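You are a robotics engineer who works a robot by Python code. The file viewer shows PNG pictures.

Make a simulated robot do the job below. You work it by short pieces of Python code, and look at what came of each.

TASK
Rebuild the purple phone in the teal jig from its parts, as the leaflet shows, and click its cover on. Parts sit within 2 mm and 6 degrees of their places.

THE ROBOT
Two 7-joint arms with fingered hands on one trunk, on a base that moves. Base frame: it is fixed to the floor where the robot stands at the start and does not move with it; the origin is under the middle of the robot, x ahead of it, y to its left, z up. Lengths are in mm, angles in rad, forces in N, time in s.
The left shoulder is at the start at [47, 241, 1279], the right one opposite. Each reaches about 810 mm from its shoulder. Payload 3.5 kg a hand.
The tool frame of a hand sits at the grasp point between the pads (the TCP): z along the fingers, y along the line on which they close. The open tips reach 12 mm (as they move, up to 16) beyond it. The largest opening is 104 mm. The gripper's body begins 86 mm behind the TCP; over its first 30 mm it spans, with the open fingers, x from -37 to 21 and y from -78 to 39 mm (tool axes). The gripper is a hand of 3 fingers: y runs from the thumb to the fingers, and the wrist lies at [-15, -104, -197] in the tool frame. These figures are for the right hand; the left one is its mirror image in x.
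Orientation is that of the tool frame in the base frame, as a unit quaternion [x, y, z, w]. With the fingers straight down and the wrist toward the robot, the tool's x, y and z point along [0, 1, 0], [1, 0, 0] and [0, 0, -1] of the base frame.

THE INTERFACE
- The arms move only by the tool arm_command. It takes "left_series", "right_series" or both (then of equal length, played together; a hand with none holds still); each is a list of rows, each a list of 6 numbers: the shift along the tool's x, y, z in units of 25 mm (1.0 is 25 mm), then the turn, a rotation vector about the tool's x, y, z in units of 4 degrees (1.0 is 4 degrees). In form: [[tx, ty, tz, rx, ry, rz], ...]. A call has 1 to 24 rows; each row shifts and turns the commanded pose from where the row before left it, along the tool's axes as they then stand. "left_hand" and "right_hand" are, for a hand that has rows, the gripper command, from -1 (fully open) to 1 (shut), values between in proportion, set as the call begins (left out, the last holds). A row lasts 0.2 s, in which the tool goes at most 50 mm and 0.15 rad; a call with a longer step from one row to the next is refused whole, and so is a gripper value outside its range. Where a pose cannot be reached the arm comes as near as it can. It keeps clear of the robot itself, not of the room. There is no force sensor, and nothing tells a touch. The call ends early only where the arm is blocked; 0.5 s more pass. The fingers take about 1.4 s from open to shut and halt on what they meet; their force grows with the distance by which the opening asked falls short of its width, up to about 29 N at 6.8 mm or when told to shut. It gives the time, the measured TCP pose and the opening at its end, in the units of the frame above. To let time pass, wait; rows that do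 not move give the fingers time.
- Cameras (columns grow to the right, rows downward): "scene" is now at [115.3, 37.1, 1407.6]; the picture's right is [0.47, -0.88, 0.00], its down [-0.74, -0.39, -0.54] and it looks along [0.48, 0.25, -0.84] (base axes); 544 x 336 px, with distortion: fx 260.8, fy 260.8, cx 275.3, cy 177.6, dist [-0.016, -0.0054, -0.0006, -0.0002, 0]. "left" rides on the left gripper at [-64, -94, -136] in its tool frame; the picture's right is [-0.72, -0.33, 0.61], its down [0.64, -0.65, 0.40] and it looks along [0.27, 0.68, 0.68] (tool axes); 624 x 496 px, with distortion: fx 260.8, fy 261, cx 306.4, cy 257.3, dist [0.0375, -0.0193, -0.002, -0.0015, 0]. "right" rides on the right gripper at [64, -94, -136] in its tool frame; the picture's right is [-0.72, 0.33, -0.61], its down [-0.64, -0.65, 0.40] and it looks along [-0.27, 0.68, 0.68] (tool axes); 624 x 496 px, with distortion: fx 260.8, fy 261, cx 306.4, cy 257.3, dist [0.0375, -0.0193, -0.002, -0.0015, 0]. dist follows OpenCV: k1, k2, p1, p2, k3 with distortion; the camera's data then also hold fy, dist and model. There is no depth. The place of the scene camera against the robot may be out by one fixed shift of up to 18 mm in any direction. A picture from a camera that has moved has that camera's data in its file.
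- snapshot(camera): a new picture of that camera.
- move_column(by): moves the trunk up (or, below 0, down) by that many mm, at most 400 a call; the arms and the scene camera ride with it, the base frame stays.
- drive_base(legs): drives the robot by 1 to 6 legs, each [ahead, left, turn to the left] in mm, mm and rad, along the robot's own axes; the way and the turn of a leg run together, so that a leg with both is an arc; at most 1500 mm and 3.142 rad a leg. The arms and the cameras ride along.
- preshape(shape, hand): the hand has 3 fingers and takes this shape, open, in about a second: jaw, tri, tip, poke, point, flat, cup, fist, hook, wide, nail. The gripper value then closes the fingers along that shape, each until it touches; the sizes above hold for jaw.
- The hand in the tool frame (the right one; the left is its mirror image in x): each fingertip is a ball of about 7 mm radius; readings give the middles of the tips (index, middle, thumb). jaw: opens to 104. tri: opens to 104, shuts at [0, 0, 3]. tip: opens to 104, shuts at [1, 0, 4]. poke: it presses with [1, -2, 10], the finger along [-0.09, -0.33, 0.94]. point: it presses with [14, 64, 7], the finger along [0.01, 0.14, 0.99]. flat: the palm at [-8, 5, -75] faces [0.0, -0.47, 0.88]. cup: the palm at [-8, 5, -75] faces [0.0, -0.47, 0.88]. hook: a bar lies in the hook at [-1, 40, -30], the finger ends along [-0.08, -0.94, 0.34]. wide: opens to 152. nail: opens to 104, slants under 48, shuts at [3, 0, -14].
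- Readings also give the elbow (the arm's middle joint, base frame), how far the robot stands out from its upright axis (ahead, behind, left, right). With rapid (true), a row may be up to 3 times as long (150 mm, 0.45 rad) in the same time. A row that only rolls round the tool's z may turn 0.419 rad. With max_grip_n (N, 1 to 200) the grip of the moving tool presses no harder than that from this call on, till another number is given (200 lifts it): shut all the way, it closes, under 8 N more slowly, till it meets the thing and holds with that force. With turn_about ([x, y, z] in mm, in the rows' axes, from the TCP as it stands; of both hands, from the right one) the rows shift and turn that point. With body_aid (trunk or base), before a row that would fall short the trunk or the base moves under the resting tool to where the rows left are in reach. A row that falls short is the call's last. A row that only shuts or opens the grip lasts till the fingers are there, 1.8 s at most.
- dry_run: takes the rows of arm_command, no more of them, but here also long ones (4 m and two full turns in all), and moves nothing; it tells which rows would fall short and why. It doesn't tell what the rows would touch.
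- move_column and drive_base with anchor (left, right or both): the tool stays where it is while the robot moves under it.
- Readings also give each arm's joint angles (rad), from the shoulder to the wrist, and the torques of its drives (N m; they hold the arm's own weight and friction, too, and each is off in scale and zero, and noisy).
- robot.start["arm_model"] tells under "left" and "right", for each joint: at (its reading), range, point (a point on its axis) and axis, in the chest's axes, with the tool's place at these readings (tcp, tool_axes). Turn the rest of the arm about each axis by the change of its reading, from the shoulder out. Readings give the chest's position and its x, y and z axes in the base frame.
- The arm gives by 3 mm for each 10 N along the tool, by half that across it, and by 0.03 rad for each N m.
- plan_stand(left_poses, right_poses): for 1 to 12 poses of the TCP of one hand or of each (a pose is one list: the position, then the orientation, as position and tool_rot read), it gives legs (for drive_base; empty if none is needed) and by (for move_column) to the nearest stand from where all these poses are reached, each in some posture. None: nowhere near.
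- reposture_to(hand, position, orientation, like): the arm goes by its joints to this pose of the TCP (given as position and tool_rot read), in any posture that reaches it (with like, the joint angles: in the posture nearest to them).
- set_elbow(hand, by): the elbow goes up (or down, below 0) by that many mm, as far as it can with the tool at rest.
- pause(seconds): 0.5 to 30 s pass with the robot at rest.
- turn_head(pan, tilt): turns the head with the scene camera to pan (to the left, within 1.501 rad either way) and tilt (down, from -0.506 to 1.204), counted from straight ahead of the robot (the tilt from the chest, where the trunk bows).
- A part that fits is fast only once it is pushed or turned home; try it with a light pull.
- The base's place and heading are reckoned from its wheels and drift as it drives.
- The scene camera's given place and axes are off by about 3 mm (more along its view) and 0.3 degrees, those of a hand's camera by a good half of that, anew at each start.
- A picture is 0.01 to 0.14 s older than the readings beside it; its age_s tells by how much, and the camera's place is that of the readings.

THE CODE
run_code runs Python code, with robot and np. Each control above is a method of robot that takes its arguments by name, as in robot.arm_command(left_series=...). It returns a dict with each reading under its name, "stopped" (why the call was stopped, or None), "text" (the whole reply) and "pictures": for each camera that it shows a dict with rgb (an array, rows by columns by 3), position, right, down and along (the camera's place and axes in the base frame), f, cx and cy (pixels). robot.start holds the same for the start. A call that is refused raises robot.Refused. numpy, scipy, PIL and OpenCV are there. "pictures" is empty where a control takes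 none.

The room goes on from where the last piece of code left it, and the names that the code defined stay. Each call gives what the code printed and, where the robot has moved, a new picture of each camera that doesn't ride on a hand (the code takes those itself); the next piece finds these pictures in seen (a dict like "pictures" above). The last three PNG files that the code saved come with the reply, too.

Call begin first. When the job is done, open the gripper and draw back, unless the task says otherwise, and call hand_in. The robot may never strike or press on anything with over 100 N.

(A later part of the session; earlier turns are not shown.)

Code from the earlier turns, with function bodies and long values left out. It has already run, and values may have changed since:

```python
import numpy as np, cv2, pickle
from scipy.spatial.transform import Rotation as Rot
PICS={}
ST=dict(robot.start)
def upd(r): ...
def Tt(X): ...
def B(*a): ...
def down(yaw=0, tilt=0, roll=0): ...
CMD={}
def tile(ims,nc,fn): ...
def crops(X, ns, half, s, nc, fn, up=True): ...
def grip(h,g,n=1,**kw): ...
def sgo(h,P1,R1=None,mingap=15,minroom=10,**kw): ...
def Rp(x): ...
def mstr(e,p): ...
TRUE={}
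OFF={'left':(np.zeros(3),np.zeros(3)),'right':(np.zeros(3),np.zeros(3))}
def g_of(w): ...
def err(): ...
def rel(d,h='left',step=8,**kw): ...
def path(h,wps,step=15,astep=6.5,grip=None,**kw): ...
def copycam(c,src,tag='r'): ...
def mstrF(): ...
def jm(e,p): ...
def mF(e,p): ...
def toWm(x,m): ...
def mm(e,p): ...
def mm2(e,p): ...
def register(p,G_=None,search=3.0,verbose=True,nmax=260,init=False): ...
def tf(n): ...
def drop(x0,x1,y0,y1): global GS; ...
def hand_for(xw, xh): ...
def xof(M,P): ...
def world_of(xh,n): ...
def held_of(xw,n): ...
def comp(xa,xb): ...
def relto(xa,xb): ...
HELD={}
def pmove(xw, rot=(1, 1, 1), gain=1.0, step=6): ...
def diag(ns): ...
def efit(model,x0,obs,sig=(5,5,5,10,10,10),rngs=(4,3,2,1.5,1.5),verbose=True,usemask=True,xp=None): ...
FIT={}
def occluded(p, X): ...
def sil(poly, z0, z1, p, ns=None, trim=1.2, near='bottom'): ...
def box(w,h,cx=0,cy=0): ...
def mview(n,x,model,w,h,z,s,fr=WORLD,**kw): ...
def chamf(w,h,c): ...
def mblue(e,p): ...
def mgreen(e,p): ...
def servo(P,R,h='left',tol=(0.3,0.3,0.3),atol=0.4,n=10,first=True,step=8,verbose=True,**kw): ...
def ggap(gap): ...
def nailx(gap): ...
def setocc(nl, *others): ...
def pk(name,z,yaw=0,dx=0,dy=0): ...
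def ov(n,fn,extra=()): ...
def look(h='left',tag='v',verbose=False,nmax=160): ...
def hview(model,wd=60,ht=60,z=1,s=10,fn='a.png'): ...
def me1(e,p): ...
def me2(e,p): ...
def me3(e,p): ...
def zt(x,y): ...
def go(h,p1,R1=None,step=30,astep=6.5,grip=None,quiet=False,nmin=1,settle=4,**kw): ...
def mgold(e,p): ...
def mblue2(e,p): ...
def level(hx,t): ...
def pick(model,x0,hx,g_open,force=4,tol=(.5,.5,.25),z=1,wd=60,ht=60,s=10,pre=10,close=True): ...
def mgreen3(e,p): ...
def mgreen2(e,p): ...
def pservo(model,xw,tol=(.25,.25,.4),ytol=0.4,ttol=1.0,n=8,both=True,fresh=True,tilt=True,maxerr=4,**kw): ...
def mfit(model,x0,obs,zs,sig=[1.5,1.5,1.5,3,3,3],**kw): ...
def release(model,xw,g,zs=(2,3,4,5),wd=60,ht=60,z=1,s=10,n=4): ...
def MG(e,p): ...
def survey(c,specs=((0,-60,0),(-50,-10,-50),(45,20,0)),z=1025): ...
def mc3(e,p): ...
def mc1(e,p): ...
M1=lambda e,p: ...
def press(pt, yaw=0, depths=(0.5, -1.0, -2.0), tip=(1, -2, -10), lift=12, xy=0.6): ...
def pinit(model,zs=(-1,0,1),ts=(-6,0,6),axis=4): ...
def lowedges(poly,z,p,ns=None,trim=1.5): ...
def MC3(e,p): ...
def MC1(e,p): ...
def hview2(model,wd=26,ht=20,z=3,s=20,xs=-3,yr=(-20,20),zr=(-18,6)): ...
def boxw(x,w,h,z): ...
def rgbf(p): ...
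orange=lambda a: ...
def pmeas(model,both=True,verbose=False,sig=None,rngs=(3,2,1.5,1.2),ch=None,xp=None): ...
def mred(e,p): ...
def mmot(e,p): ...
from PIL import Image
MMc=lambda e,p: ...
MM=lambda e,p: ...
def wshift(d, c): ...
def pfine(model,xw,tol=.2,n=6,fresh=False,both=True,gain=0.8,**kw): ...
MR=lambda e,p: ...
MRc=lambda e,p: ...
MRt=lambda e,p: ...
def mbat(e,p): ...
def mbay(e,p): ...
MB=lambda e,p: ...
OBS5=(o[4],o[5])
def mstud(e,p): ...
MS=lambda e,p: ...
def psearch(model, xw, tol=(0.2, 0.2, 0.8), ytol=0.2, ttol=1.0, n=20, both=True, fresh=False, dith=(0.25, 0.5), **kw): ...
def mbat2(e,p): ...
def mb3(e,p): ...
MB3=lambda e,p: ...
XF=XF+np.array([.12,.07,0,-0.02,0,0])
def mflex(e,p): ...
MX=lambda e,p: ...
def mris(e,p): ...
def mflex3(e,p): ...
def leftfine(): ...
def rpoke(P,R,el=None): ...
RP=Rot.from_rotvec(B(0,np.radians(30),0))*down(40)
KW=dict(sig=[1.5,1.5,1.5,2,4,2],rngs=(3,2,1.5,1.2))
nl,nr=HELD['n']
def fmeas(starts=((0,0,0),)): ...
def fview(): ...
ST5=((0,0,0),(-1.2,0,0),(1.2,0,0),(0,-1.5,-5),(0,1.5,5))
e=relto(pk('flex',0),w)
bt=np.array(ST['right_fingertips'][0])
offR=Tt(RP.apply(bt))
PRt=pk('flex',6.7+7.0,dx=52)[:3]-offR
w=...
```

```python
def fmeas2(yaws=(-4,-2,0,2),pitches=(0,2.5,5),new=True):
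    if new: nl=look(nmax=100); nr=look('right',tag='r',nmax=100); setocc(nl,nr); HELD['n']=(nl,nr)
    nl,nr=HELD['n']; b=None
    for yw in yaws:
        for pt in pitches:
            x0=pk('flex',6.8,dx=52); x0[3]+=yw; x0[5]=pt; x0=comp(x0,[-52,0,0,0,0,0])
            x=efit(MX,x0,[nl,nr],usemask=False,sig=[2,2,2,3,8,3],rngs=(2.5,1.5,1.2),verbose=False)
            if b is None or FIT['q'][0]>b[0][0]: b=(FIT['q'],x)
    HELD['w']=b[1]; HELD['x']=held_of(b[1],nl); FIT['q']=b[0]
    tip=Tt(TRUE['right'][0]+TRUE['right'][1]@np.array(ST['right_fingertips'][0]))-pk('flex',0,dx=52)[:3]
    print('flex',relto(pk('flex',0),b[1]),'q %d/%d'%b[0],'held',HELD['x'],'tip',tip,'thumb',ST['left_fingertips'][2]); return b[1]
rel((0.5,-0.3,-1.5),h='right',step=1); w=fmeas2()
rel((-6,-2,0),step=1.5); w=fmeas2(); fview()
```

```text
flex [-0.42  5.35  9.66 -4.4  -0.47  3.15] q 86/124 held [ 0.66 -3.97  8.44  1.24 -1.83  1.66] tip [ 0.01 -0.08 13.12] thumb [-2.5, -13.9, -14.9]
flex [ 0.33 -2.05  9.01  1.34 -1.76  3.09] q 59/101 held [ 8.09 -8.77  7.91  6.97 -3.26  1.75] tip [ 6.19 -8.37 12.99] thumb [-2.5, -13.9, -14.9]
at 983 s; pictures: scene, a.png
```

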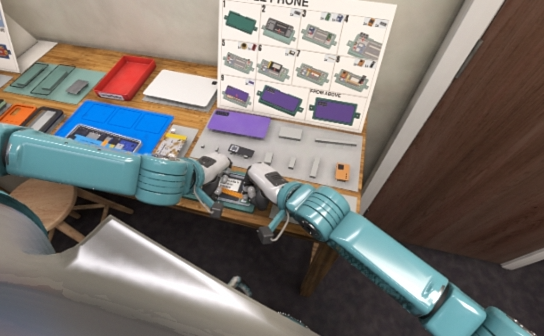

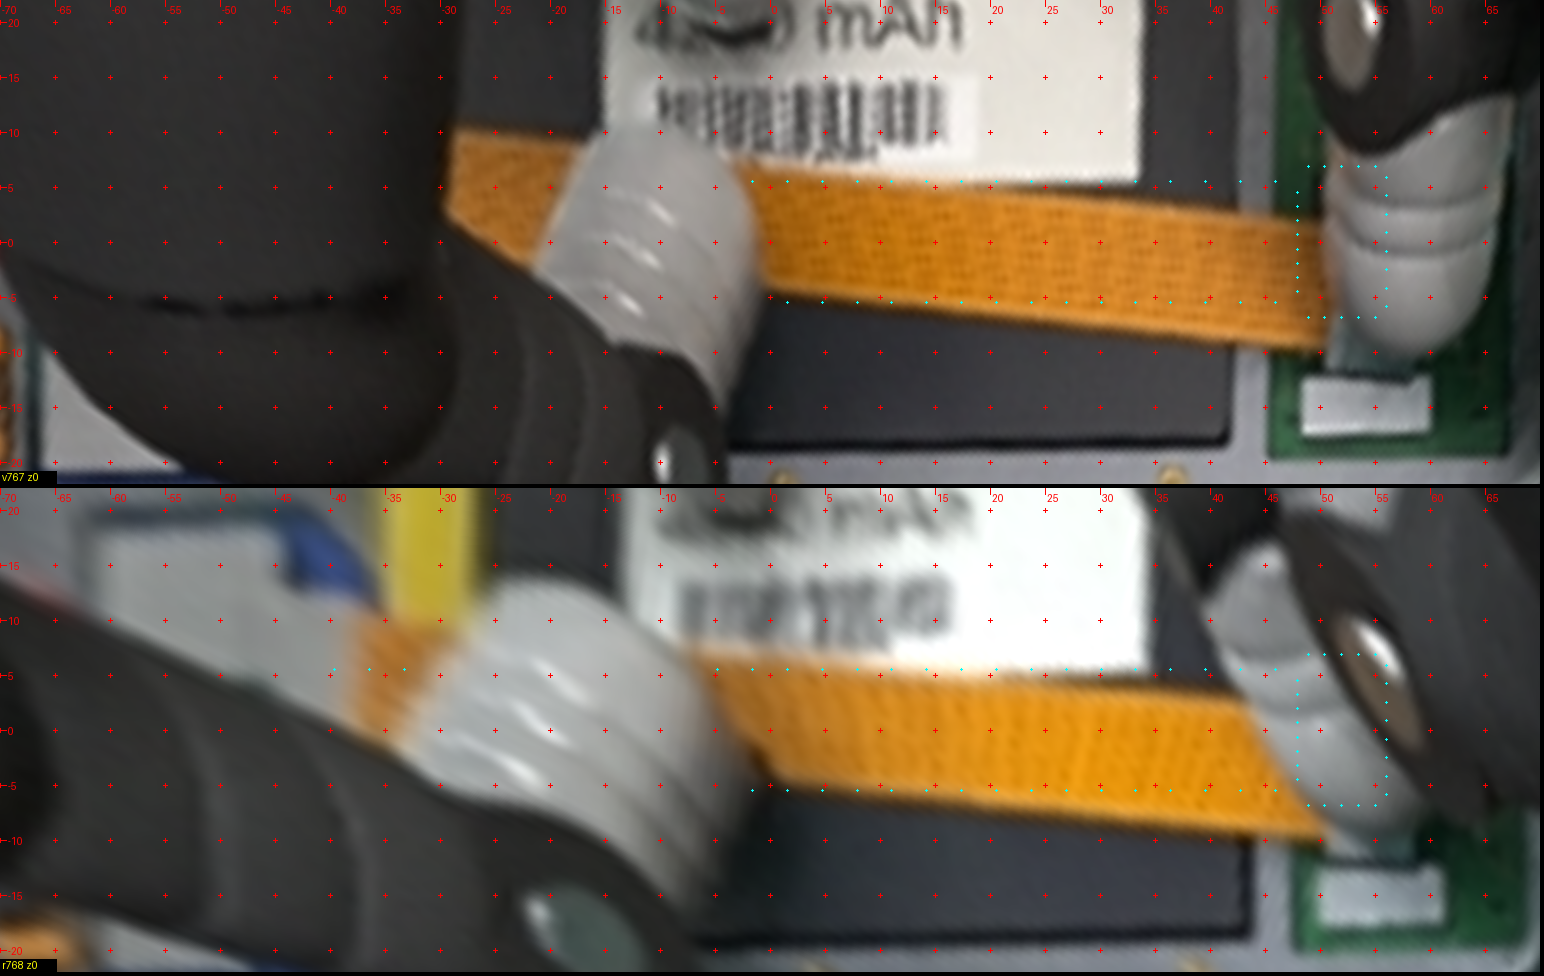

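```python
print(ST['right_fingertips'],ST['right_grip_width'],ST['right_shape'],Tt(TRUE['right'][0])-PRt,Tt(CMD['right'][0])-PRt,ST['right_joint torques'])
nl,nr=HELD['n']; res=[]
for z in (6.7,8,9.5):
    for pt in(0,2):
        x0=pk('flex',z,dx=3.5,dy=-1.5); x0[3]=-4.5; x0[5]=pt
        x=efit(MX,x0,[nl,nr],usemask=False,sig=[2,2,2,3,8,3],rngs=(3,2,1.5,1.2),verbose=False); res.append((FIT['q'][0],x)); print(relto(pk('flex',0),x),FIT['q'])
x=max(res,key=lambda r:r[0])[1]; HELD['w']=x; HELD['x']=held_of(x,nl); print(HELD['x'],ST['left_fingertips']); fview()
```

```text
[[3.3, -7.4, -0.4], [-7.9, -4.2, -47.2], [5.3, -4.7, -40.8]] 0.0 poke [ 1.03 -0.92 -0.39] [ 1.5  -2.12 -1.12] [8.25, -2.79, 3.11, 2.4, -0.1, -0.43, -0.2]
[ 4.17  0.25  6.8  -6.89  1.16 -0.28] (np.int64(97), 131)
[ 4.15  0.4   6.66 -6.76  1.3   0.03] (np.int64(95), 131)
[ 4.2  -0.18  7.33 -7.19  0.72 -0.8 ] (np.int64(98), 131)
[ 3.93 -0.82  8.2  -5.42  1.02  1.61] (np.int64(87), 122)
[ 2.97 -1.21  8.82 -6.17  0.25  0.46] (np.int64(87), 116)
[ 3.86 -1.38  8.91 -4.8   0.89  2.35] (np.int64(90), 122)
[11.8  -6.56  6.27 -1.48 -0.56 -2.34] [[-3.3, 14.1, -12.4], [9.3, -4.1, -46.7], [-2.5, -13.9, -14.9]]
at 983 s; pictures: a.png
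```

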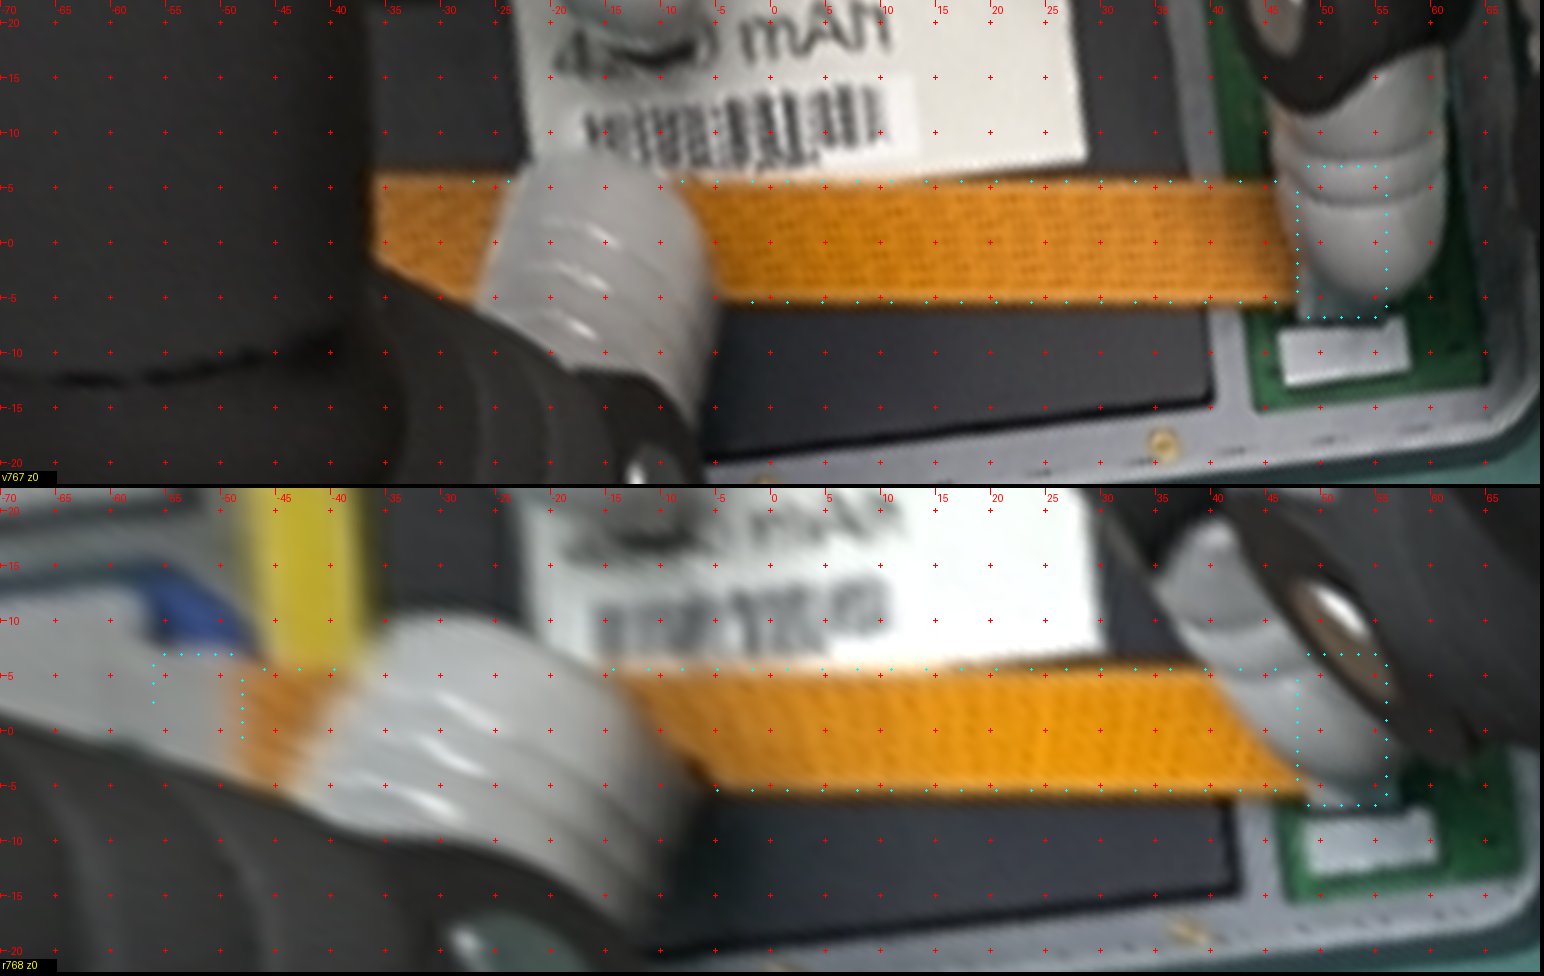

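```python
rel((0,-3,1.5),step=1.5); rel((0,0,4),step=2)
w=fmeas(((0,0,0),(0,-0.6,0),(-2,2,0),(-3,5,0))); print(ST['left_fingertips'],ST['right_fingertips'][0]); fview()
```

```text
flex [ 3.62  0.99  6.6  -6.63  0.66  0.1 ] q 105/131 held [10.76 -2.23 -0.05 -0.94 -0.64 -1.44] tip [ 5.04 -7.93 13.08]
[[-3.3, 14.1, -12.4], [9.3, -4.1, -46.7], [-2.5, -13.9, -14.9]] [4.0, -6.8, 0.1]
at 986 s; pictures: scene, a.png
```

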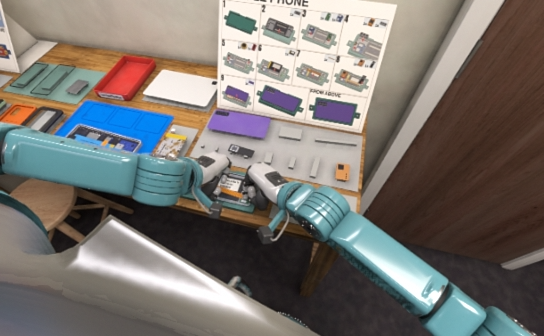

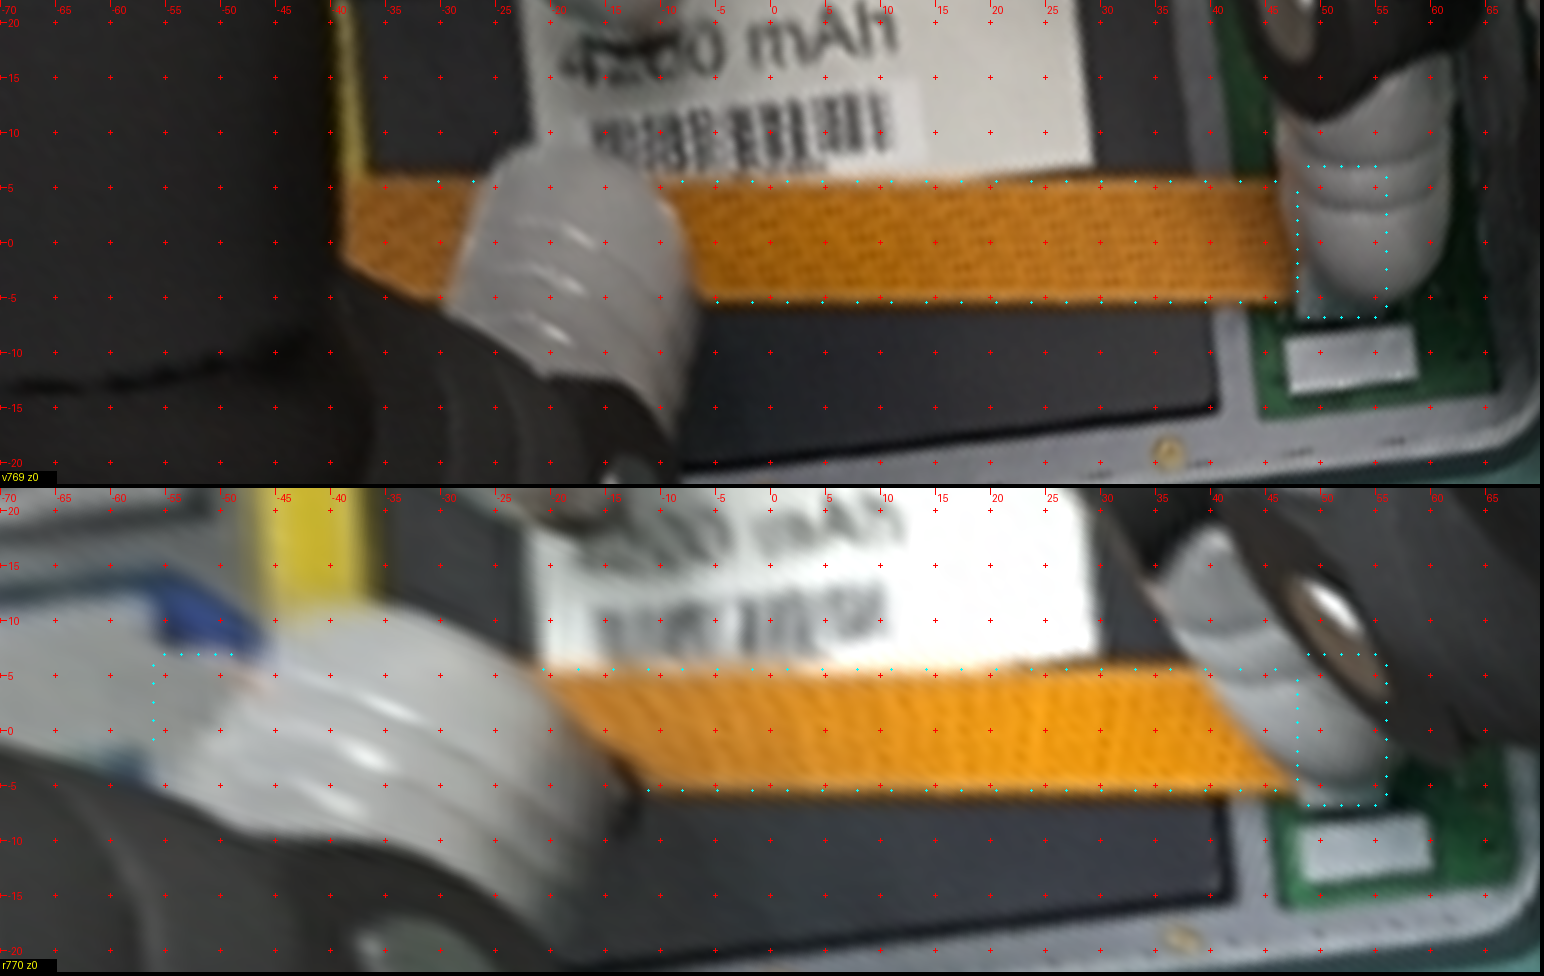

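```python
rel((0,0,10),h='right',step=3); rel((0,0,15),step=5)
w=fmeas(((0,0,0),(0,-0.6,0),(-1.5,0,0),(1.5,0,0))); print(ST['right_fingertips'][0])
sgo('right',PRt+[45,20,50],RP,minroom=5,mingap=10)
sgo('right',OBS5[0]+[0,0,25],OBS5[1])
upd(robot.preshape(shape='fist',hand='right'))
sgo('right',OBS5[0],OBS5[1])
grip('left',ggap(23),4); print(ST['left_fingertips'])
w=fmeas(((0,0,0),)); fview()
```

```text
flex [ 4.04  0.85  6.49 -6.89  0.79 -0.07] q 126/140 held [ 12.08  -3.39 -14.71  -1.18  -0.51  -1.61] tip [ 0.74 -2.17 20.5 ]
[2.3, -0.5, 3.0]
right at [-100.9  409.7  922.5] err [-1.5  2.8  0.5] rot err [-0.02 -0.29 -0.23] w 0.0
right at [-83.8 467.  933.5] err [0.  2.  0.5] rot err [-0.22 -0.25 -0.2 ] w 0.0
right at [-83.1 467.1 908.3] err [0.7 2.1 0.3] rot err [-0.22 -0.25 -0.2 ] w 0.0
[[-2.9, 16.6, -12.8], [9.3, -4.1, -46.7], [-2.6, -17.1, -15.4]]
flex [ 4.05  0.8   6.67 -6.92  1.49  0.02] q 160/178 held [ 11.91  -3.44 -14.75  -1.2    0.2   -1.52] tip [93.28 55.12 92.06]
at 997 s; pictures: scene, a.png
```

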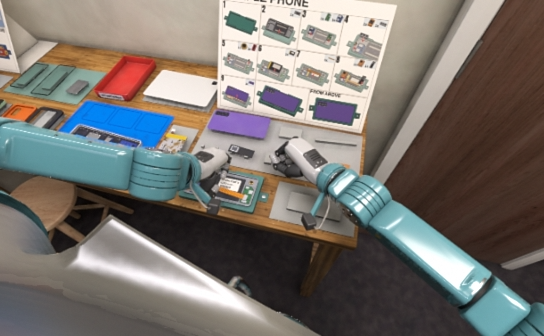

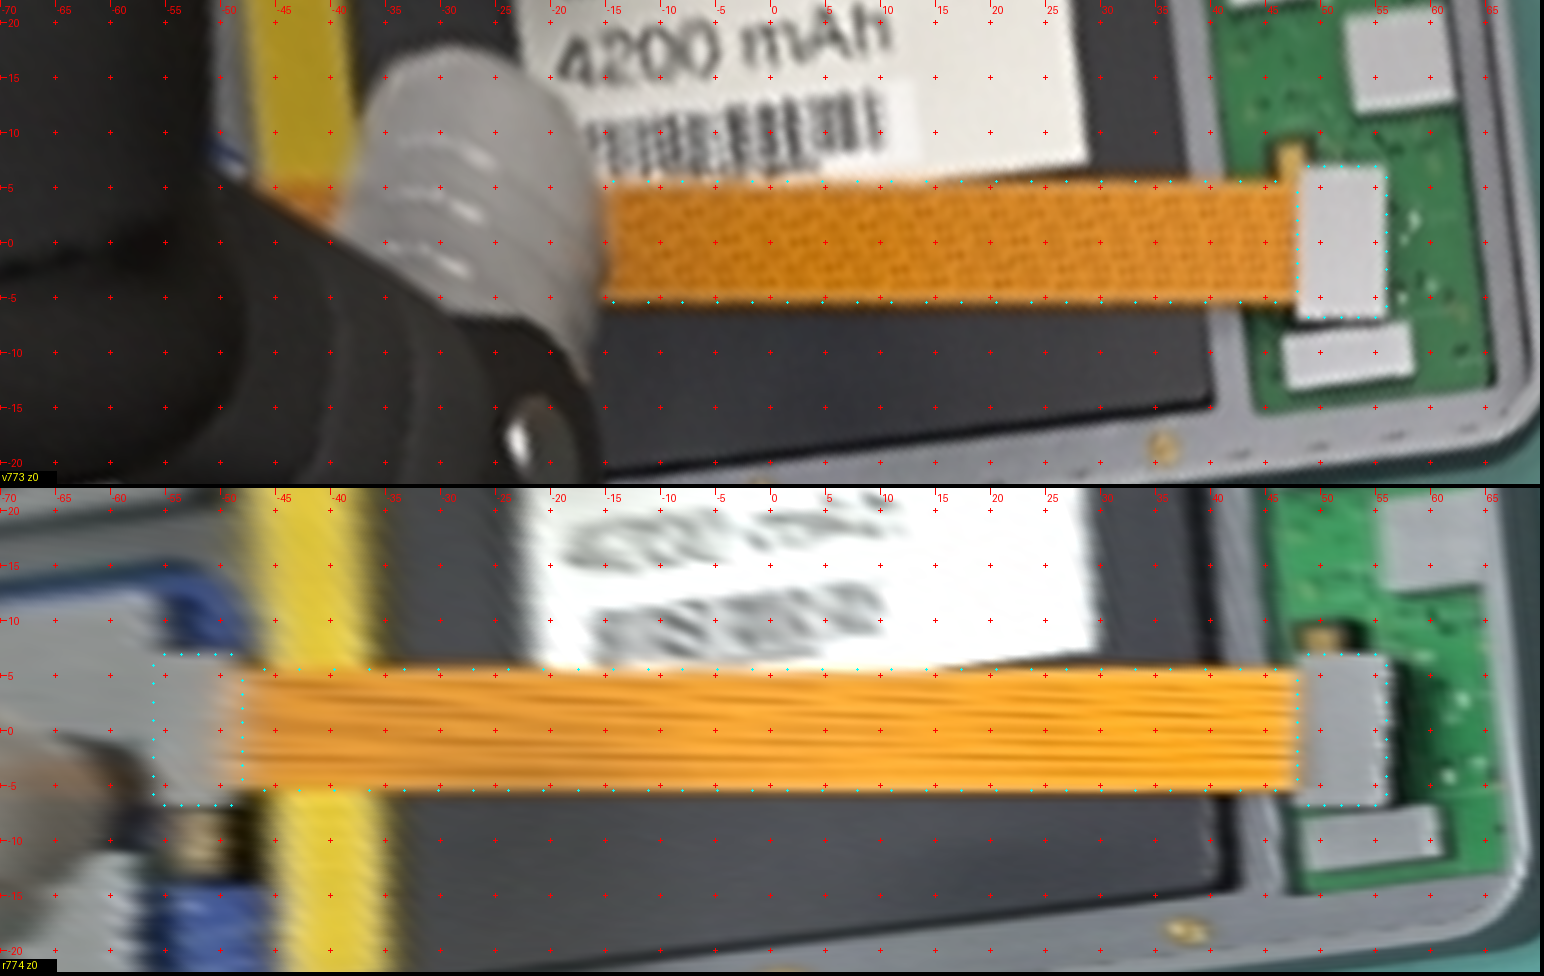

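```python
xf=HELD['w'].copy(); xf[4:]=0
cL=comp(xf,[-52.6,0,0,0,0,0]); cL[3]=-3.5
hx=np.array([2.9,-0.6,7.35,0,-2.5,0]); P,Rr=hand_for(cL,hx)
servo(P+[0,0,14],Rr,tol=(.8,.8,.9),n=2,step=10)
servo(P+[0,0,3.5],Rr,tol=(.6,.6,.6),n=3,step=4); print(OFF['left'][0])
n=servo(P,Rr,tol=(.6,.6,.3),n=4,step=2); print(OFF['left'][0],ST['left_fingertips'])
grip('left',1.0,1,max_grip_n=3); grip('left',None,2); print(ST['left_grip_width'],ST['left_fingertips'])
nl=look(nmax=100); nr=look('right',tag='r',nmax=100); setocc(nl,nr); HELD['n']=(nl,nr); res=[]
for yw in(0,2,4,6,8):
    for dy in(0,-1.5):
        x0=comp(xf,[-52,dy,0,yw,0,0]); x0=comp(x0,[52,0,0,0,0,0])
        x=efit(MX,x0,[nl,nr],usemask=False,sig=[2,2,2,3,5,3],rngs=(3,2,1.5,1.2),verbose=False); res.append((FIT['q'][0],x,FIT['q']))
_,x,q=max(res,key=lambda r:r[0]); HELD['w']=x; HELD['x']=held_of(x,nl); FIT['q']=q; print(relto(pk('flex',0),x),q,comp(HELD['x'],[-52,0,0,0,0,0])); fview()
```

```text
v776 it 1 err [ 0.16  0.22 -0.69] [-0.13 -0.15 -0.11] n 129
v780 it 3 err [ 0.6  -0.42  0.07] [ 0.35  0.   -0.13] n 121
[-0.92 -3.23  1.68]
v782 it 1 err [0.06 0.39 0.08] [-0.14 -0.12 -0.12] n 115
[-0.84 -2.57  2.44] [[-2.9, 16.6, -12.8], [9.3, -4.1, -46.7], [-2.6, -17.1, -15.4]]
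0.0 [[-4.2, 3.8, -12.7], [9.3, -4.3, -50.0], [-2.1, -8.5, -14.5]]
[ 3.58 -1.05  6.82 -7.66  1.28  0.35] (np.int64(168), 178) [ 3.24 -2.41  7.19 -3.97 -1.1   0.3 ]
at 1009 s; pictures: scene, a.png
```

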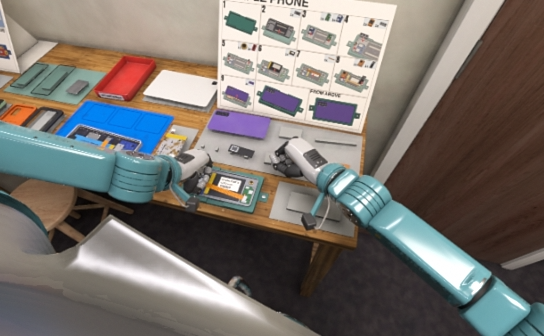

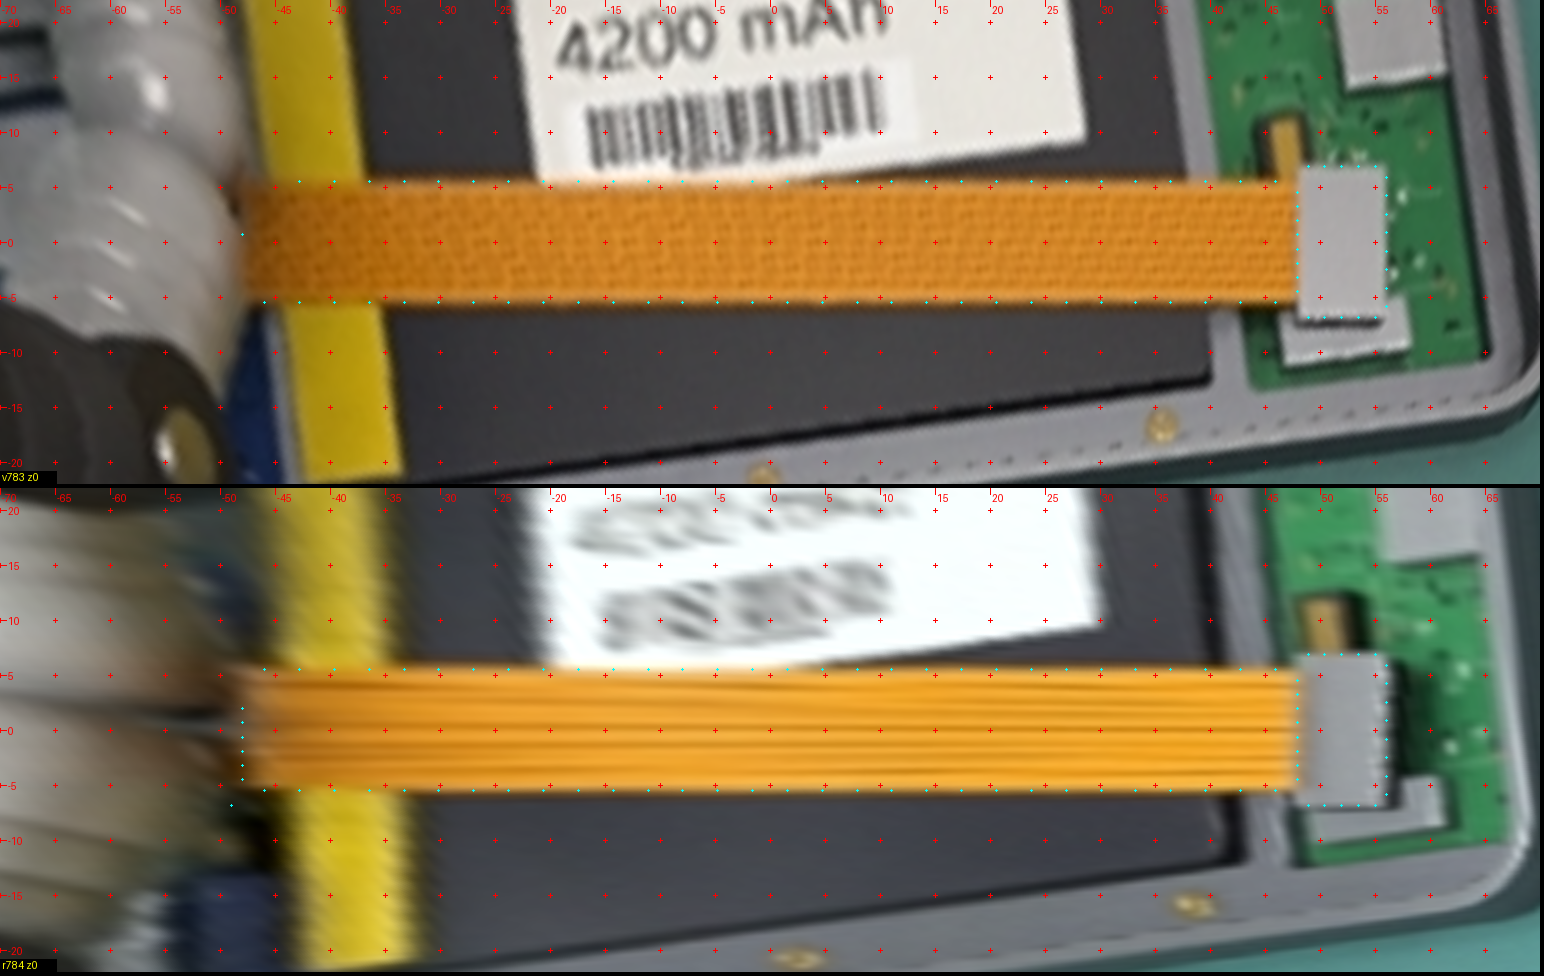

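```python
def turn_shift(d,yaw,c):
    dR=Rot.from_rotvec(B(0,0,np.radians(yaw))); Pt=TRUE['left'][0]; Pn=B(c)+B(d)+dR.apply(Pt-B(c))
    go('left',Tt(CMD['left'][0]+Pn-Pt),dR*CMD['left'][1],quiet=True,step=1.5,astep=1)
def fscan(c,yaws,dys=(0,),new=True):
    if new: nl=look(nmax=100); nr=look('right',tag='r',nmax=100); setocc(nl,nr); HELD['n']=(nl,nr)
    nl,nr=HELD['n']; res=[]
    for yw in yaws:
        for dy in dys:
            x0=np.r_[c[0],c[1]+dy,XF[2]+6.8,yw,0,0]; x0=comp(x0,[52,0,0,0,0,0])
            x=efit(MX,x0,[nl,nr],usemask=False,sig=[2,2,2,3,5,3],rngs=(3,2,1.5,1.2),verbose=False); res.append((FIT['q'][0],x,FIT['q']))
    _,x,q=max(res,key=lambda r:r[0]); HELD['w']=x; HELD['x']=held_of(x,nl); FIT['q']=q
    print('flex',relto(pk('flex',0),x),'q %d/%d'%q,'left end in hand',comp(HELD['x'],[-52,0,0,0,0,0]),ST['left_fingertips']); return x
c=comp(HELD['w'],[-52,0,0,0,0,0])[:3]
turn_shift((-1.5,-3,0.5),3.5,c)
w=fscan(c+[-1,-1.5,0],(-8,-6,-4),(-1.5,0,1.5)); fview()
```

```text
flex [ 2.22 -3.53  6.79 -6.37  1.43  0.35] q 167/178 left end in hand [ 3.19 -1.94  7.15 -6.34 -0.93  0.06] [[-4.2, 3.8, -12.7], [8.6, -2.9, -52.8], [-2.1, -8.5, -14.5]]
at 1011 s; pictures: scene, a.png
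```

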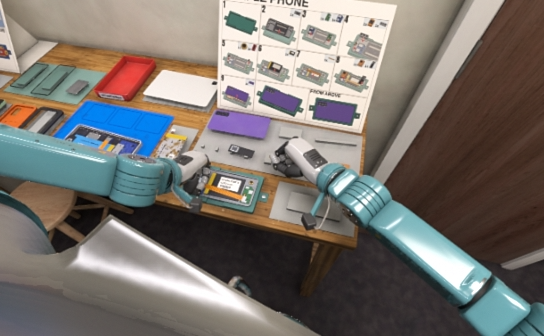

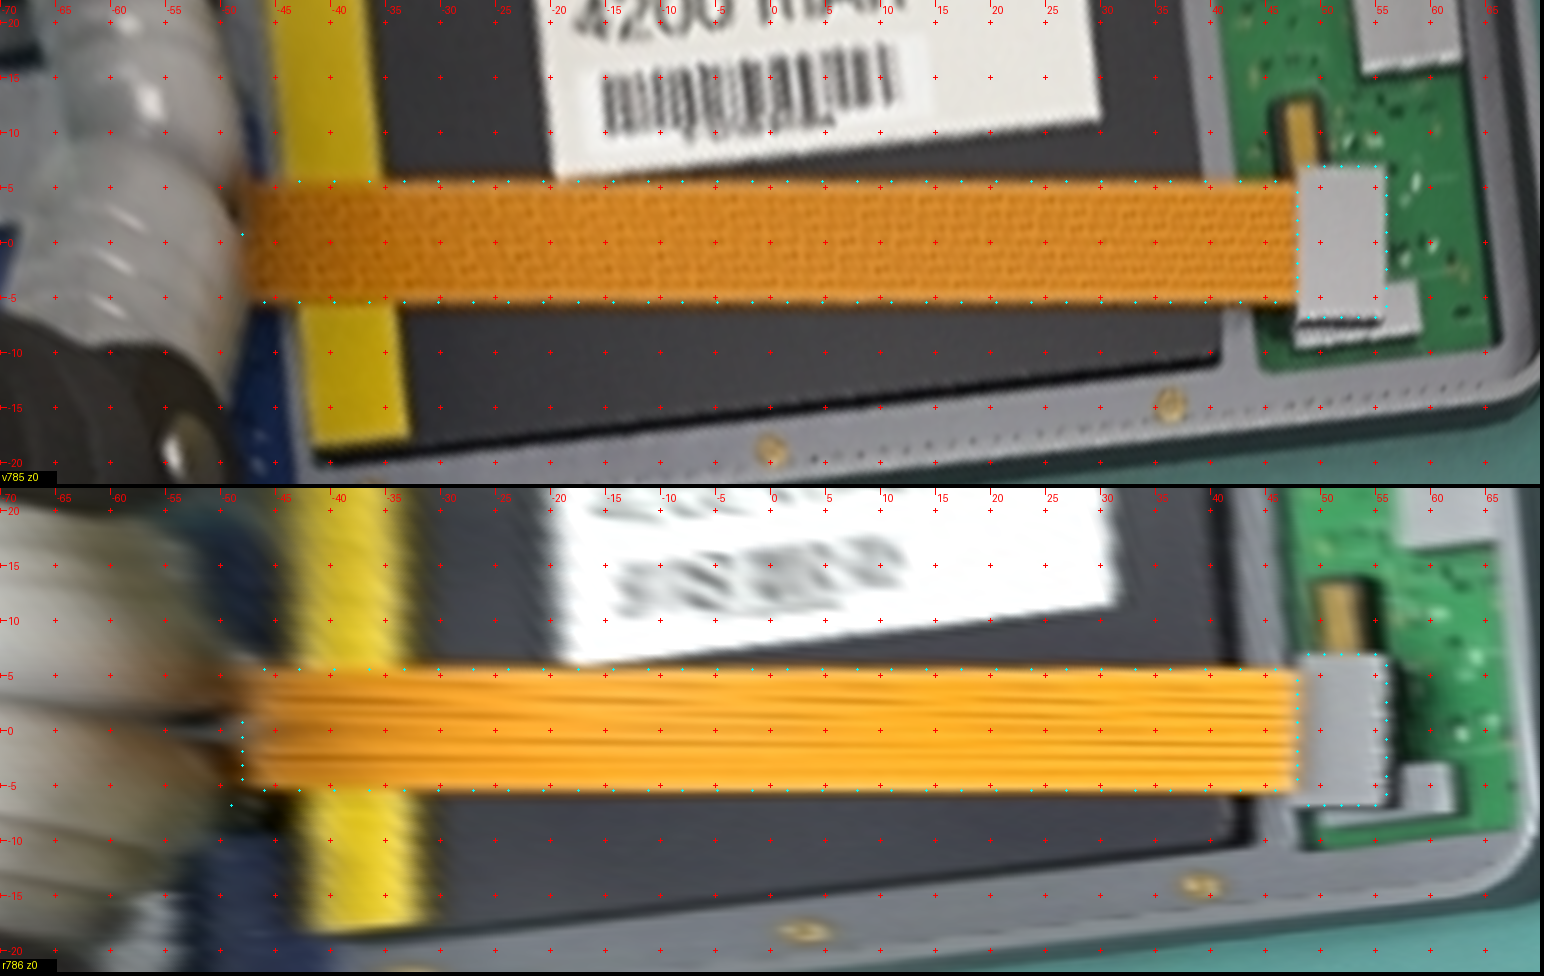

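```python
def ends(w): 
    r=relto(pk('flex',0),w); return comp(r,[-52,0,0,0,0,0])[:3]+[52,0,0],comp(r,[52,0,0,0,0,0])[:3]-[52,0,0]
for it in range(2):
    eL,eR=ends(w); c=comp(w,[-52,0,0,0,0,0])[:3]; yw=w[3]
    turn_shift((-eL[0]*0.8,-eL[1]*0.8,0),3,c)
    w=fscan(c-np.r_[eL[:2]*0.8,0],(yw,yw+1.5,yw+3,yw+4.5),(0,1.2)); print(ends(w),OFF['left'][0],Tt(TRUE['left'][0]-CMD['left'][0]))
fview()
```

```text
flex [ 0.55 -3.71  6.84 -5.54  1.47  0.42] q 172/179 left end in hand [ 3.53 -1.68  7.23 -8.75 -0.91  0.06] [[-4.2, 3.8, -12.7], [8.6, -2.9, -52.8], [-2.1, -8.5, -14.5]]
(array([0.8 , 1.3 , 7.22]), array([ 0.31, -8.73,  6.46])) [-0.84 -2.57  2.44] [-0.91 -2.97  2.57]
flex [-0.06 -2.74  6.8  -3.29  1.44  0.43] q 167/182 left end in hand [ 3.8  -1.63  7.19 -9.13 -0.93 -0.01] [[-4.2, 3.8, -12.7], [8.6, -2.9, -52.8], [-2.1, -8.5, -14.5]]
(array([0.03, 0.25, 7.19]), array([-0.14, -5.72,  6.4 ])) [-0.84 -2.57  2.44] [-1.29 -3.04  2.58]
at 1014 s; pictures: scene, a.png
```

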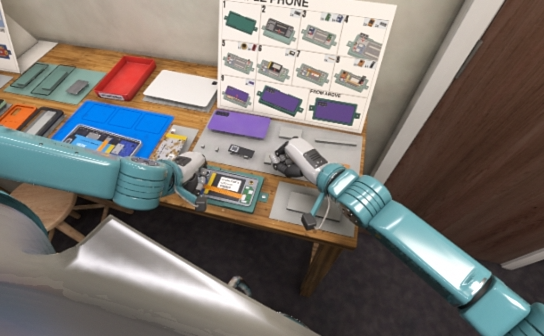

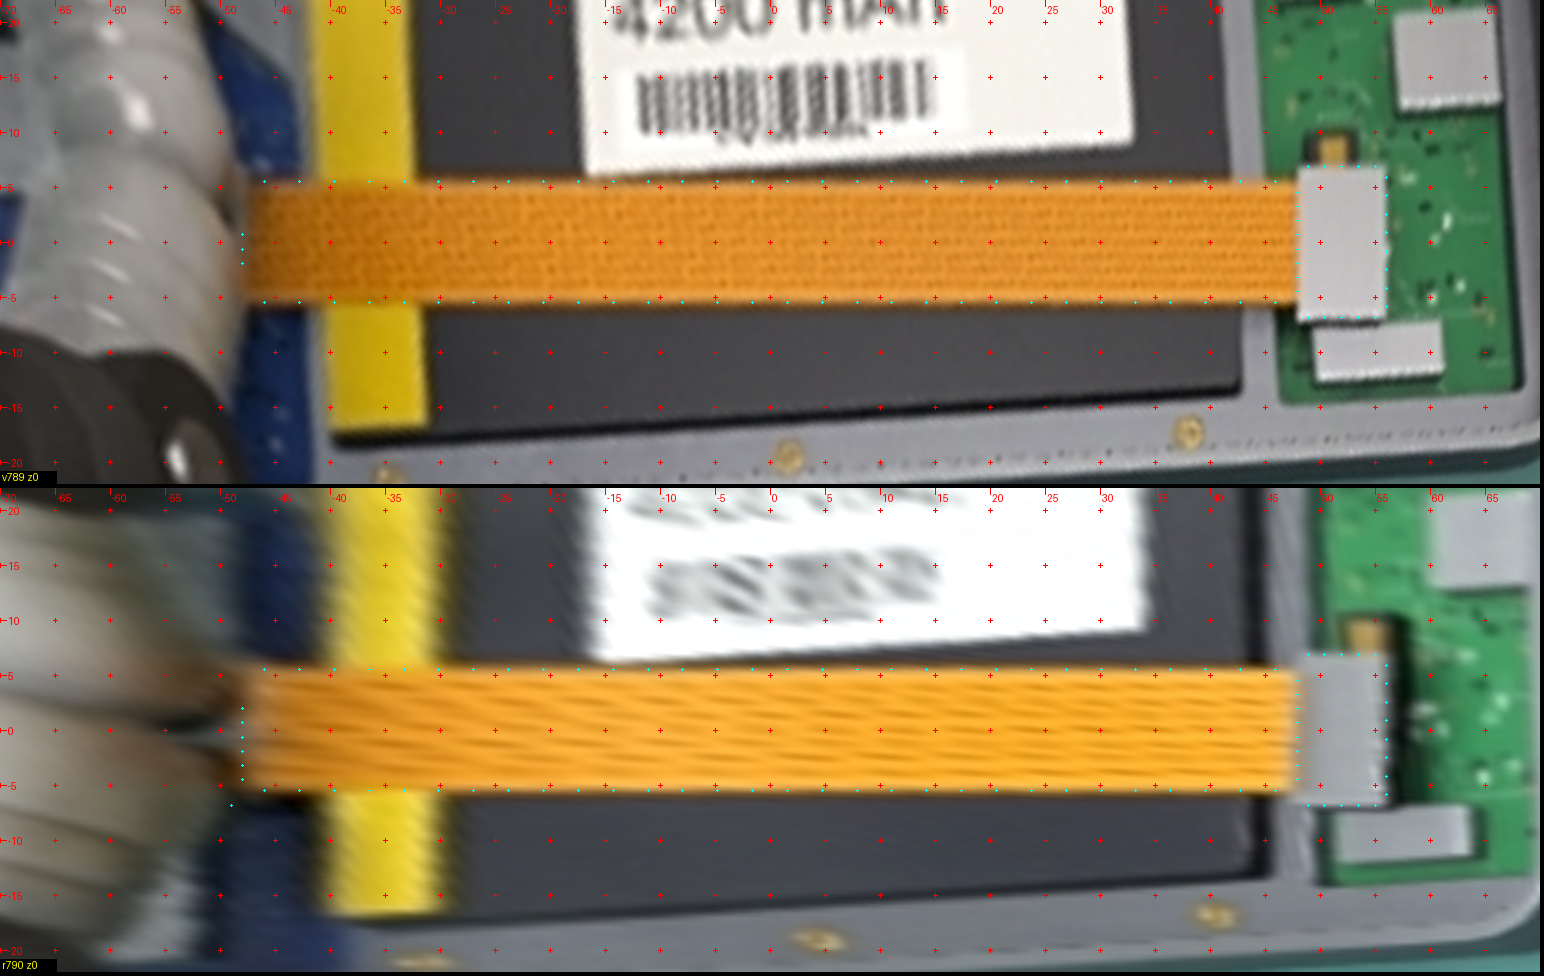

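```python
for it in range(7):
    eL,eR=ends(w); c=comp(w,[-52,0,0,0,0,0])[:3]; yw=w[3]; dyaw=XF[3]-yw
    if np.abs(eL[:2]).max()<0.45 and np.abs(eR[:2]).max()<0.45: break
    turn_shift((-eL[0]*0.6,-eL[1]*0.6,0),dyaw*0.9,c)
    w=fscan(c-np.r_[eL[:2]*0.6,0],(yw+dyaw*0.5,yw+dyaw),(0,)); print(ends(w))
fview()
```

```text
flex [ 0.24 -0.34  7.12 -2.99  0.71  0.4 ] q 160/177 left end in hand [  3.62  -0.18   7.25 -11.95  -1.69  -0.16] [[-4.2, 3.8, -12.7], [8.6, -2.9, -52.8], [-2.1, -8.5, -14.5]]
(array([0.32, 2.37, 7.48]), array([ 0.17, -3.04,  6.76]))
flex [ 0.08 -0.22  7.22 -3.01  0.72  0.52] q 163/175 left end in hand [  4.08   1.14   7.4  -14.65  -1.7   -0.04] [[-4.2, 3.8, -12.7], [8.6, -2.9, -52.8], [-2.1, -8.5, -14.5]]
(array([0.15, 2.5 , 7.69]), array([ 0.  , -2.95,  6.75]))
flex [ 0.14 -0.27  7.27 -2.97  0.51  0.52] q 163/174 left end in hand [  4.17   2.79   7.37 -17.29  -1.92  -0.16] [[-4.2, 3.8, -12.7], [8.6, -2.9, -52.8], [-2.1, -8.5, -14.5]]
(array([0.21, 2.42, 7.75]), array([ 0.07, -2.96,  6.8 ]))
flex [ 0.13 -0.09  6.98 -3.1   0.95  0.08] q 172/192 left end in hand [  4.91   4.61   6.9  -20.04  -1.45  -1.13] [[-3.9, 3.9, -14.3], [8.6, -2.9, -52.8], [-2.1, -8.5, -14.5]]
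(array([0.2 , 2.72, 7.05]), array([ 0.05, -2.9 ,  6.91]))
flex [ 0.17 -0.16  7.08 -2.93  0.79  0.1 ] q 170/195 left end in hand [  5.49   5.55   7.2  -22.52  -1.74  -1.22] [[-3.9, 3.9, -14.3], [8.6, -2.9, -52.8], [-2.1, -8.5, -14.5]]
(array([0.24, 2.5 , 7.17]), array([ 0.1 , -2.81,  6.98]))
flex [ 0.14  0.    6.81 -3.13  1.11 -0.14] q 183/198 left end in hand [  6.22   7.26   6.7  -25.68  -1.24  -1.42] [[-3.9, 3.9, -14.3], [8.6, -2.9, -52.8], [-2.1, -8.5, -14.5]]
(array([0.22, 2.84, 6.68]), array([ 0.06, -2.84,  6.94]))
flex [-0.02  0.02  6.85 -3.26  1.16  0.  ] q 184/198 left end in hand [  8.     9.04   6.28 -28.45  -1.13  -1.37] [[-3.9, 3.9, -14.3], [8.6, -2.9, -52.8], [-2.1, -8.5, -14.5]]
(array([0.07, 2.98, 6.85]), array([-0.1 , -2.94,  6.84]))
at 1025 s; pictures: scene, a.png
```

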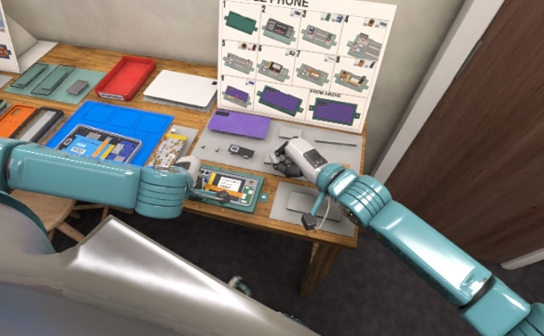

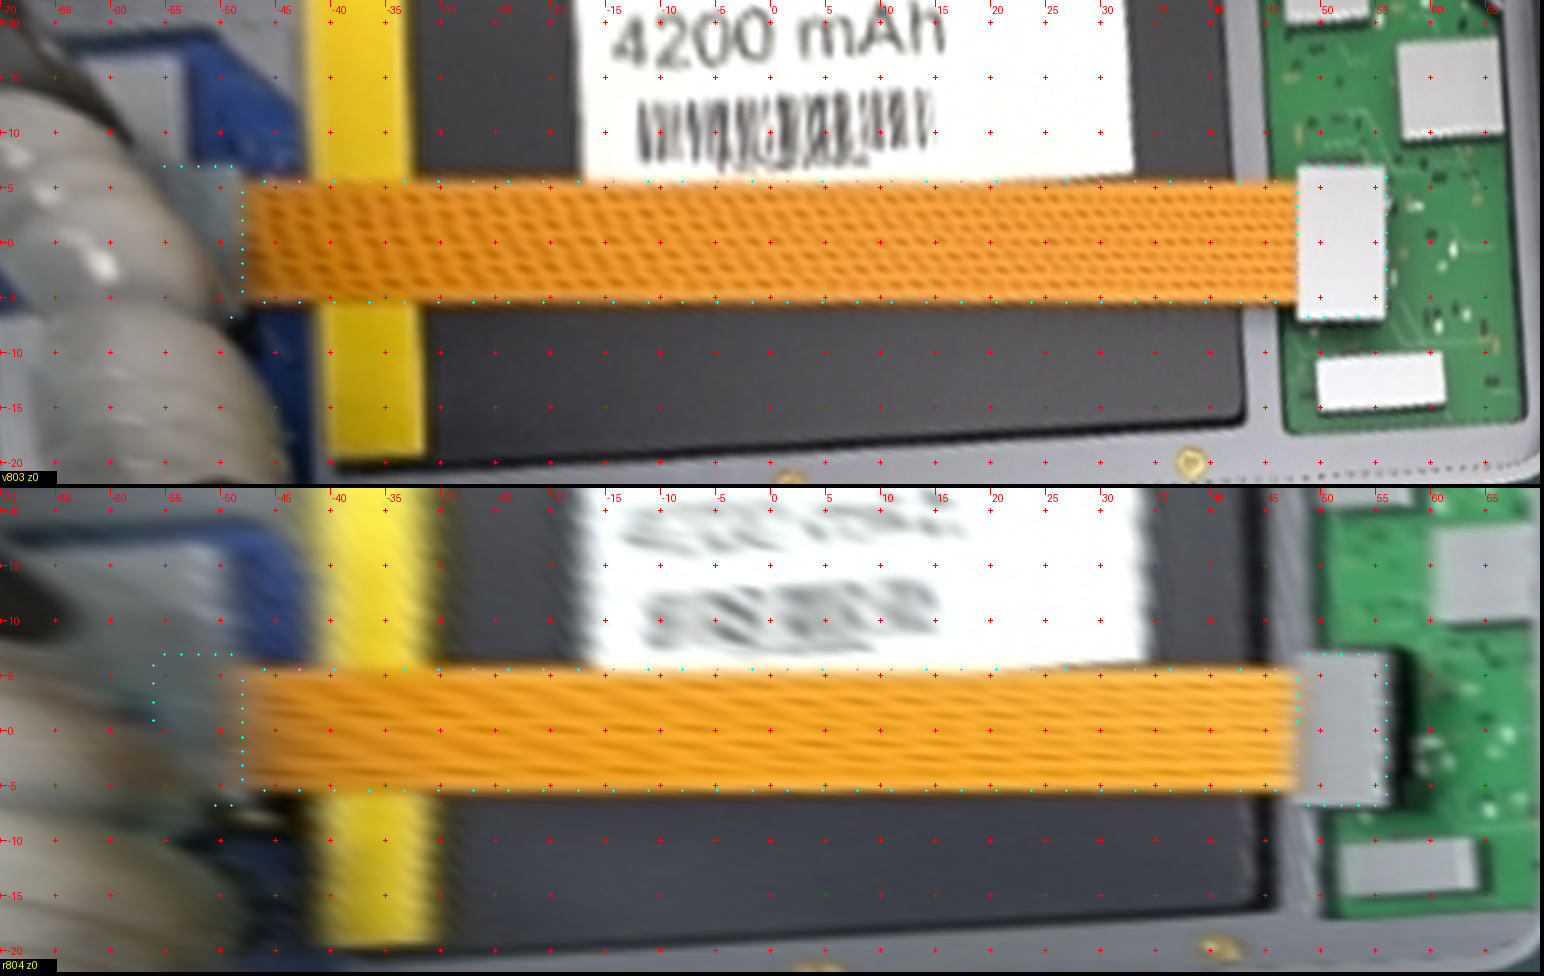

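```python
c=comp(w,[-52,0,0,0,0,0])[:3]
rel((0,0,6),step=1.5); w=fscan(c,(-3,),(0,)); print(ends(w))
rel((0,0,25),step=6); w=fscan(c,(-3,),(0,)); print(ends(w))
fview(); crops(c,list(HELD['n']),(22,14),17,2,'b.png')
```

```text
flex [-0.03  0.06  6.84 -3.29  1.1   0.19] q 189/209 left end in hand [  7.33   8.21   1.16 -28.47  -1.18  -1.21] [[-3.7, 4.6, -12.3], [8.6, -2.9, -52.8], [-2.1, -8.5, -14.5]]
(array([0.05, 3.04, 7.01]), array([-0.12, -2.93,  6.67]))
flex [-0.01  0.08  6.8  -3.34  1.25  0.11] q 197/219 left end in hand [  7.8    6.67 -23.72 -28.51  -1.03  -1.29] [[-3.7, 4.6, -12.3], [8.6, -2.9, -52.8], [-2.1, -8.5, -14.5]]
(array([0.08, 3.11, 6.9 ]), array([-0.09, -2.96,  6.7 ]))
at 1028 s; pictures: scene, a.png, b.png
```

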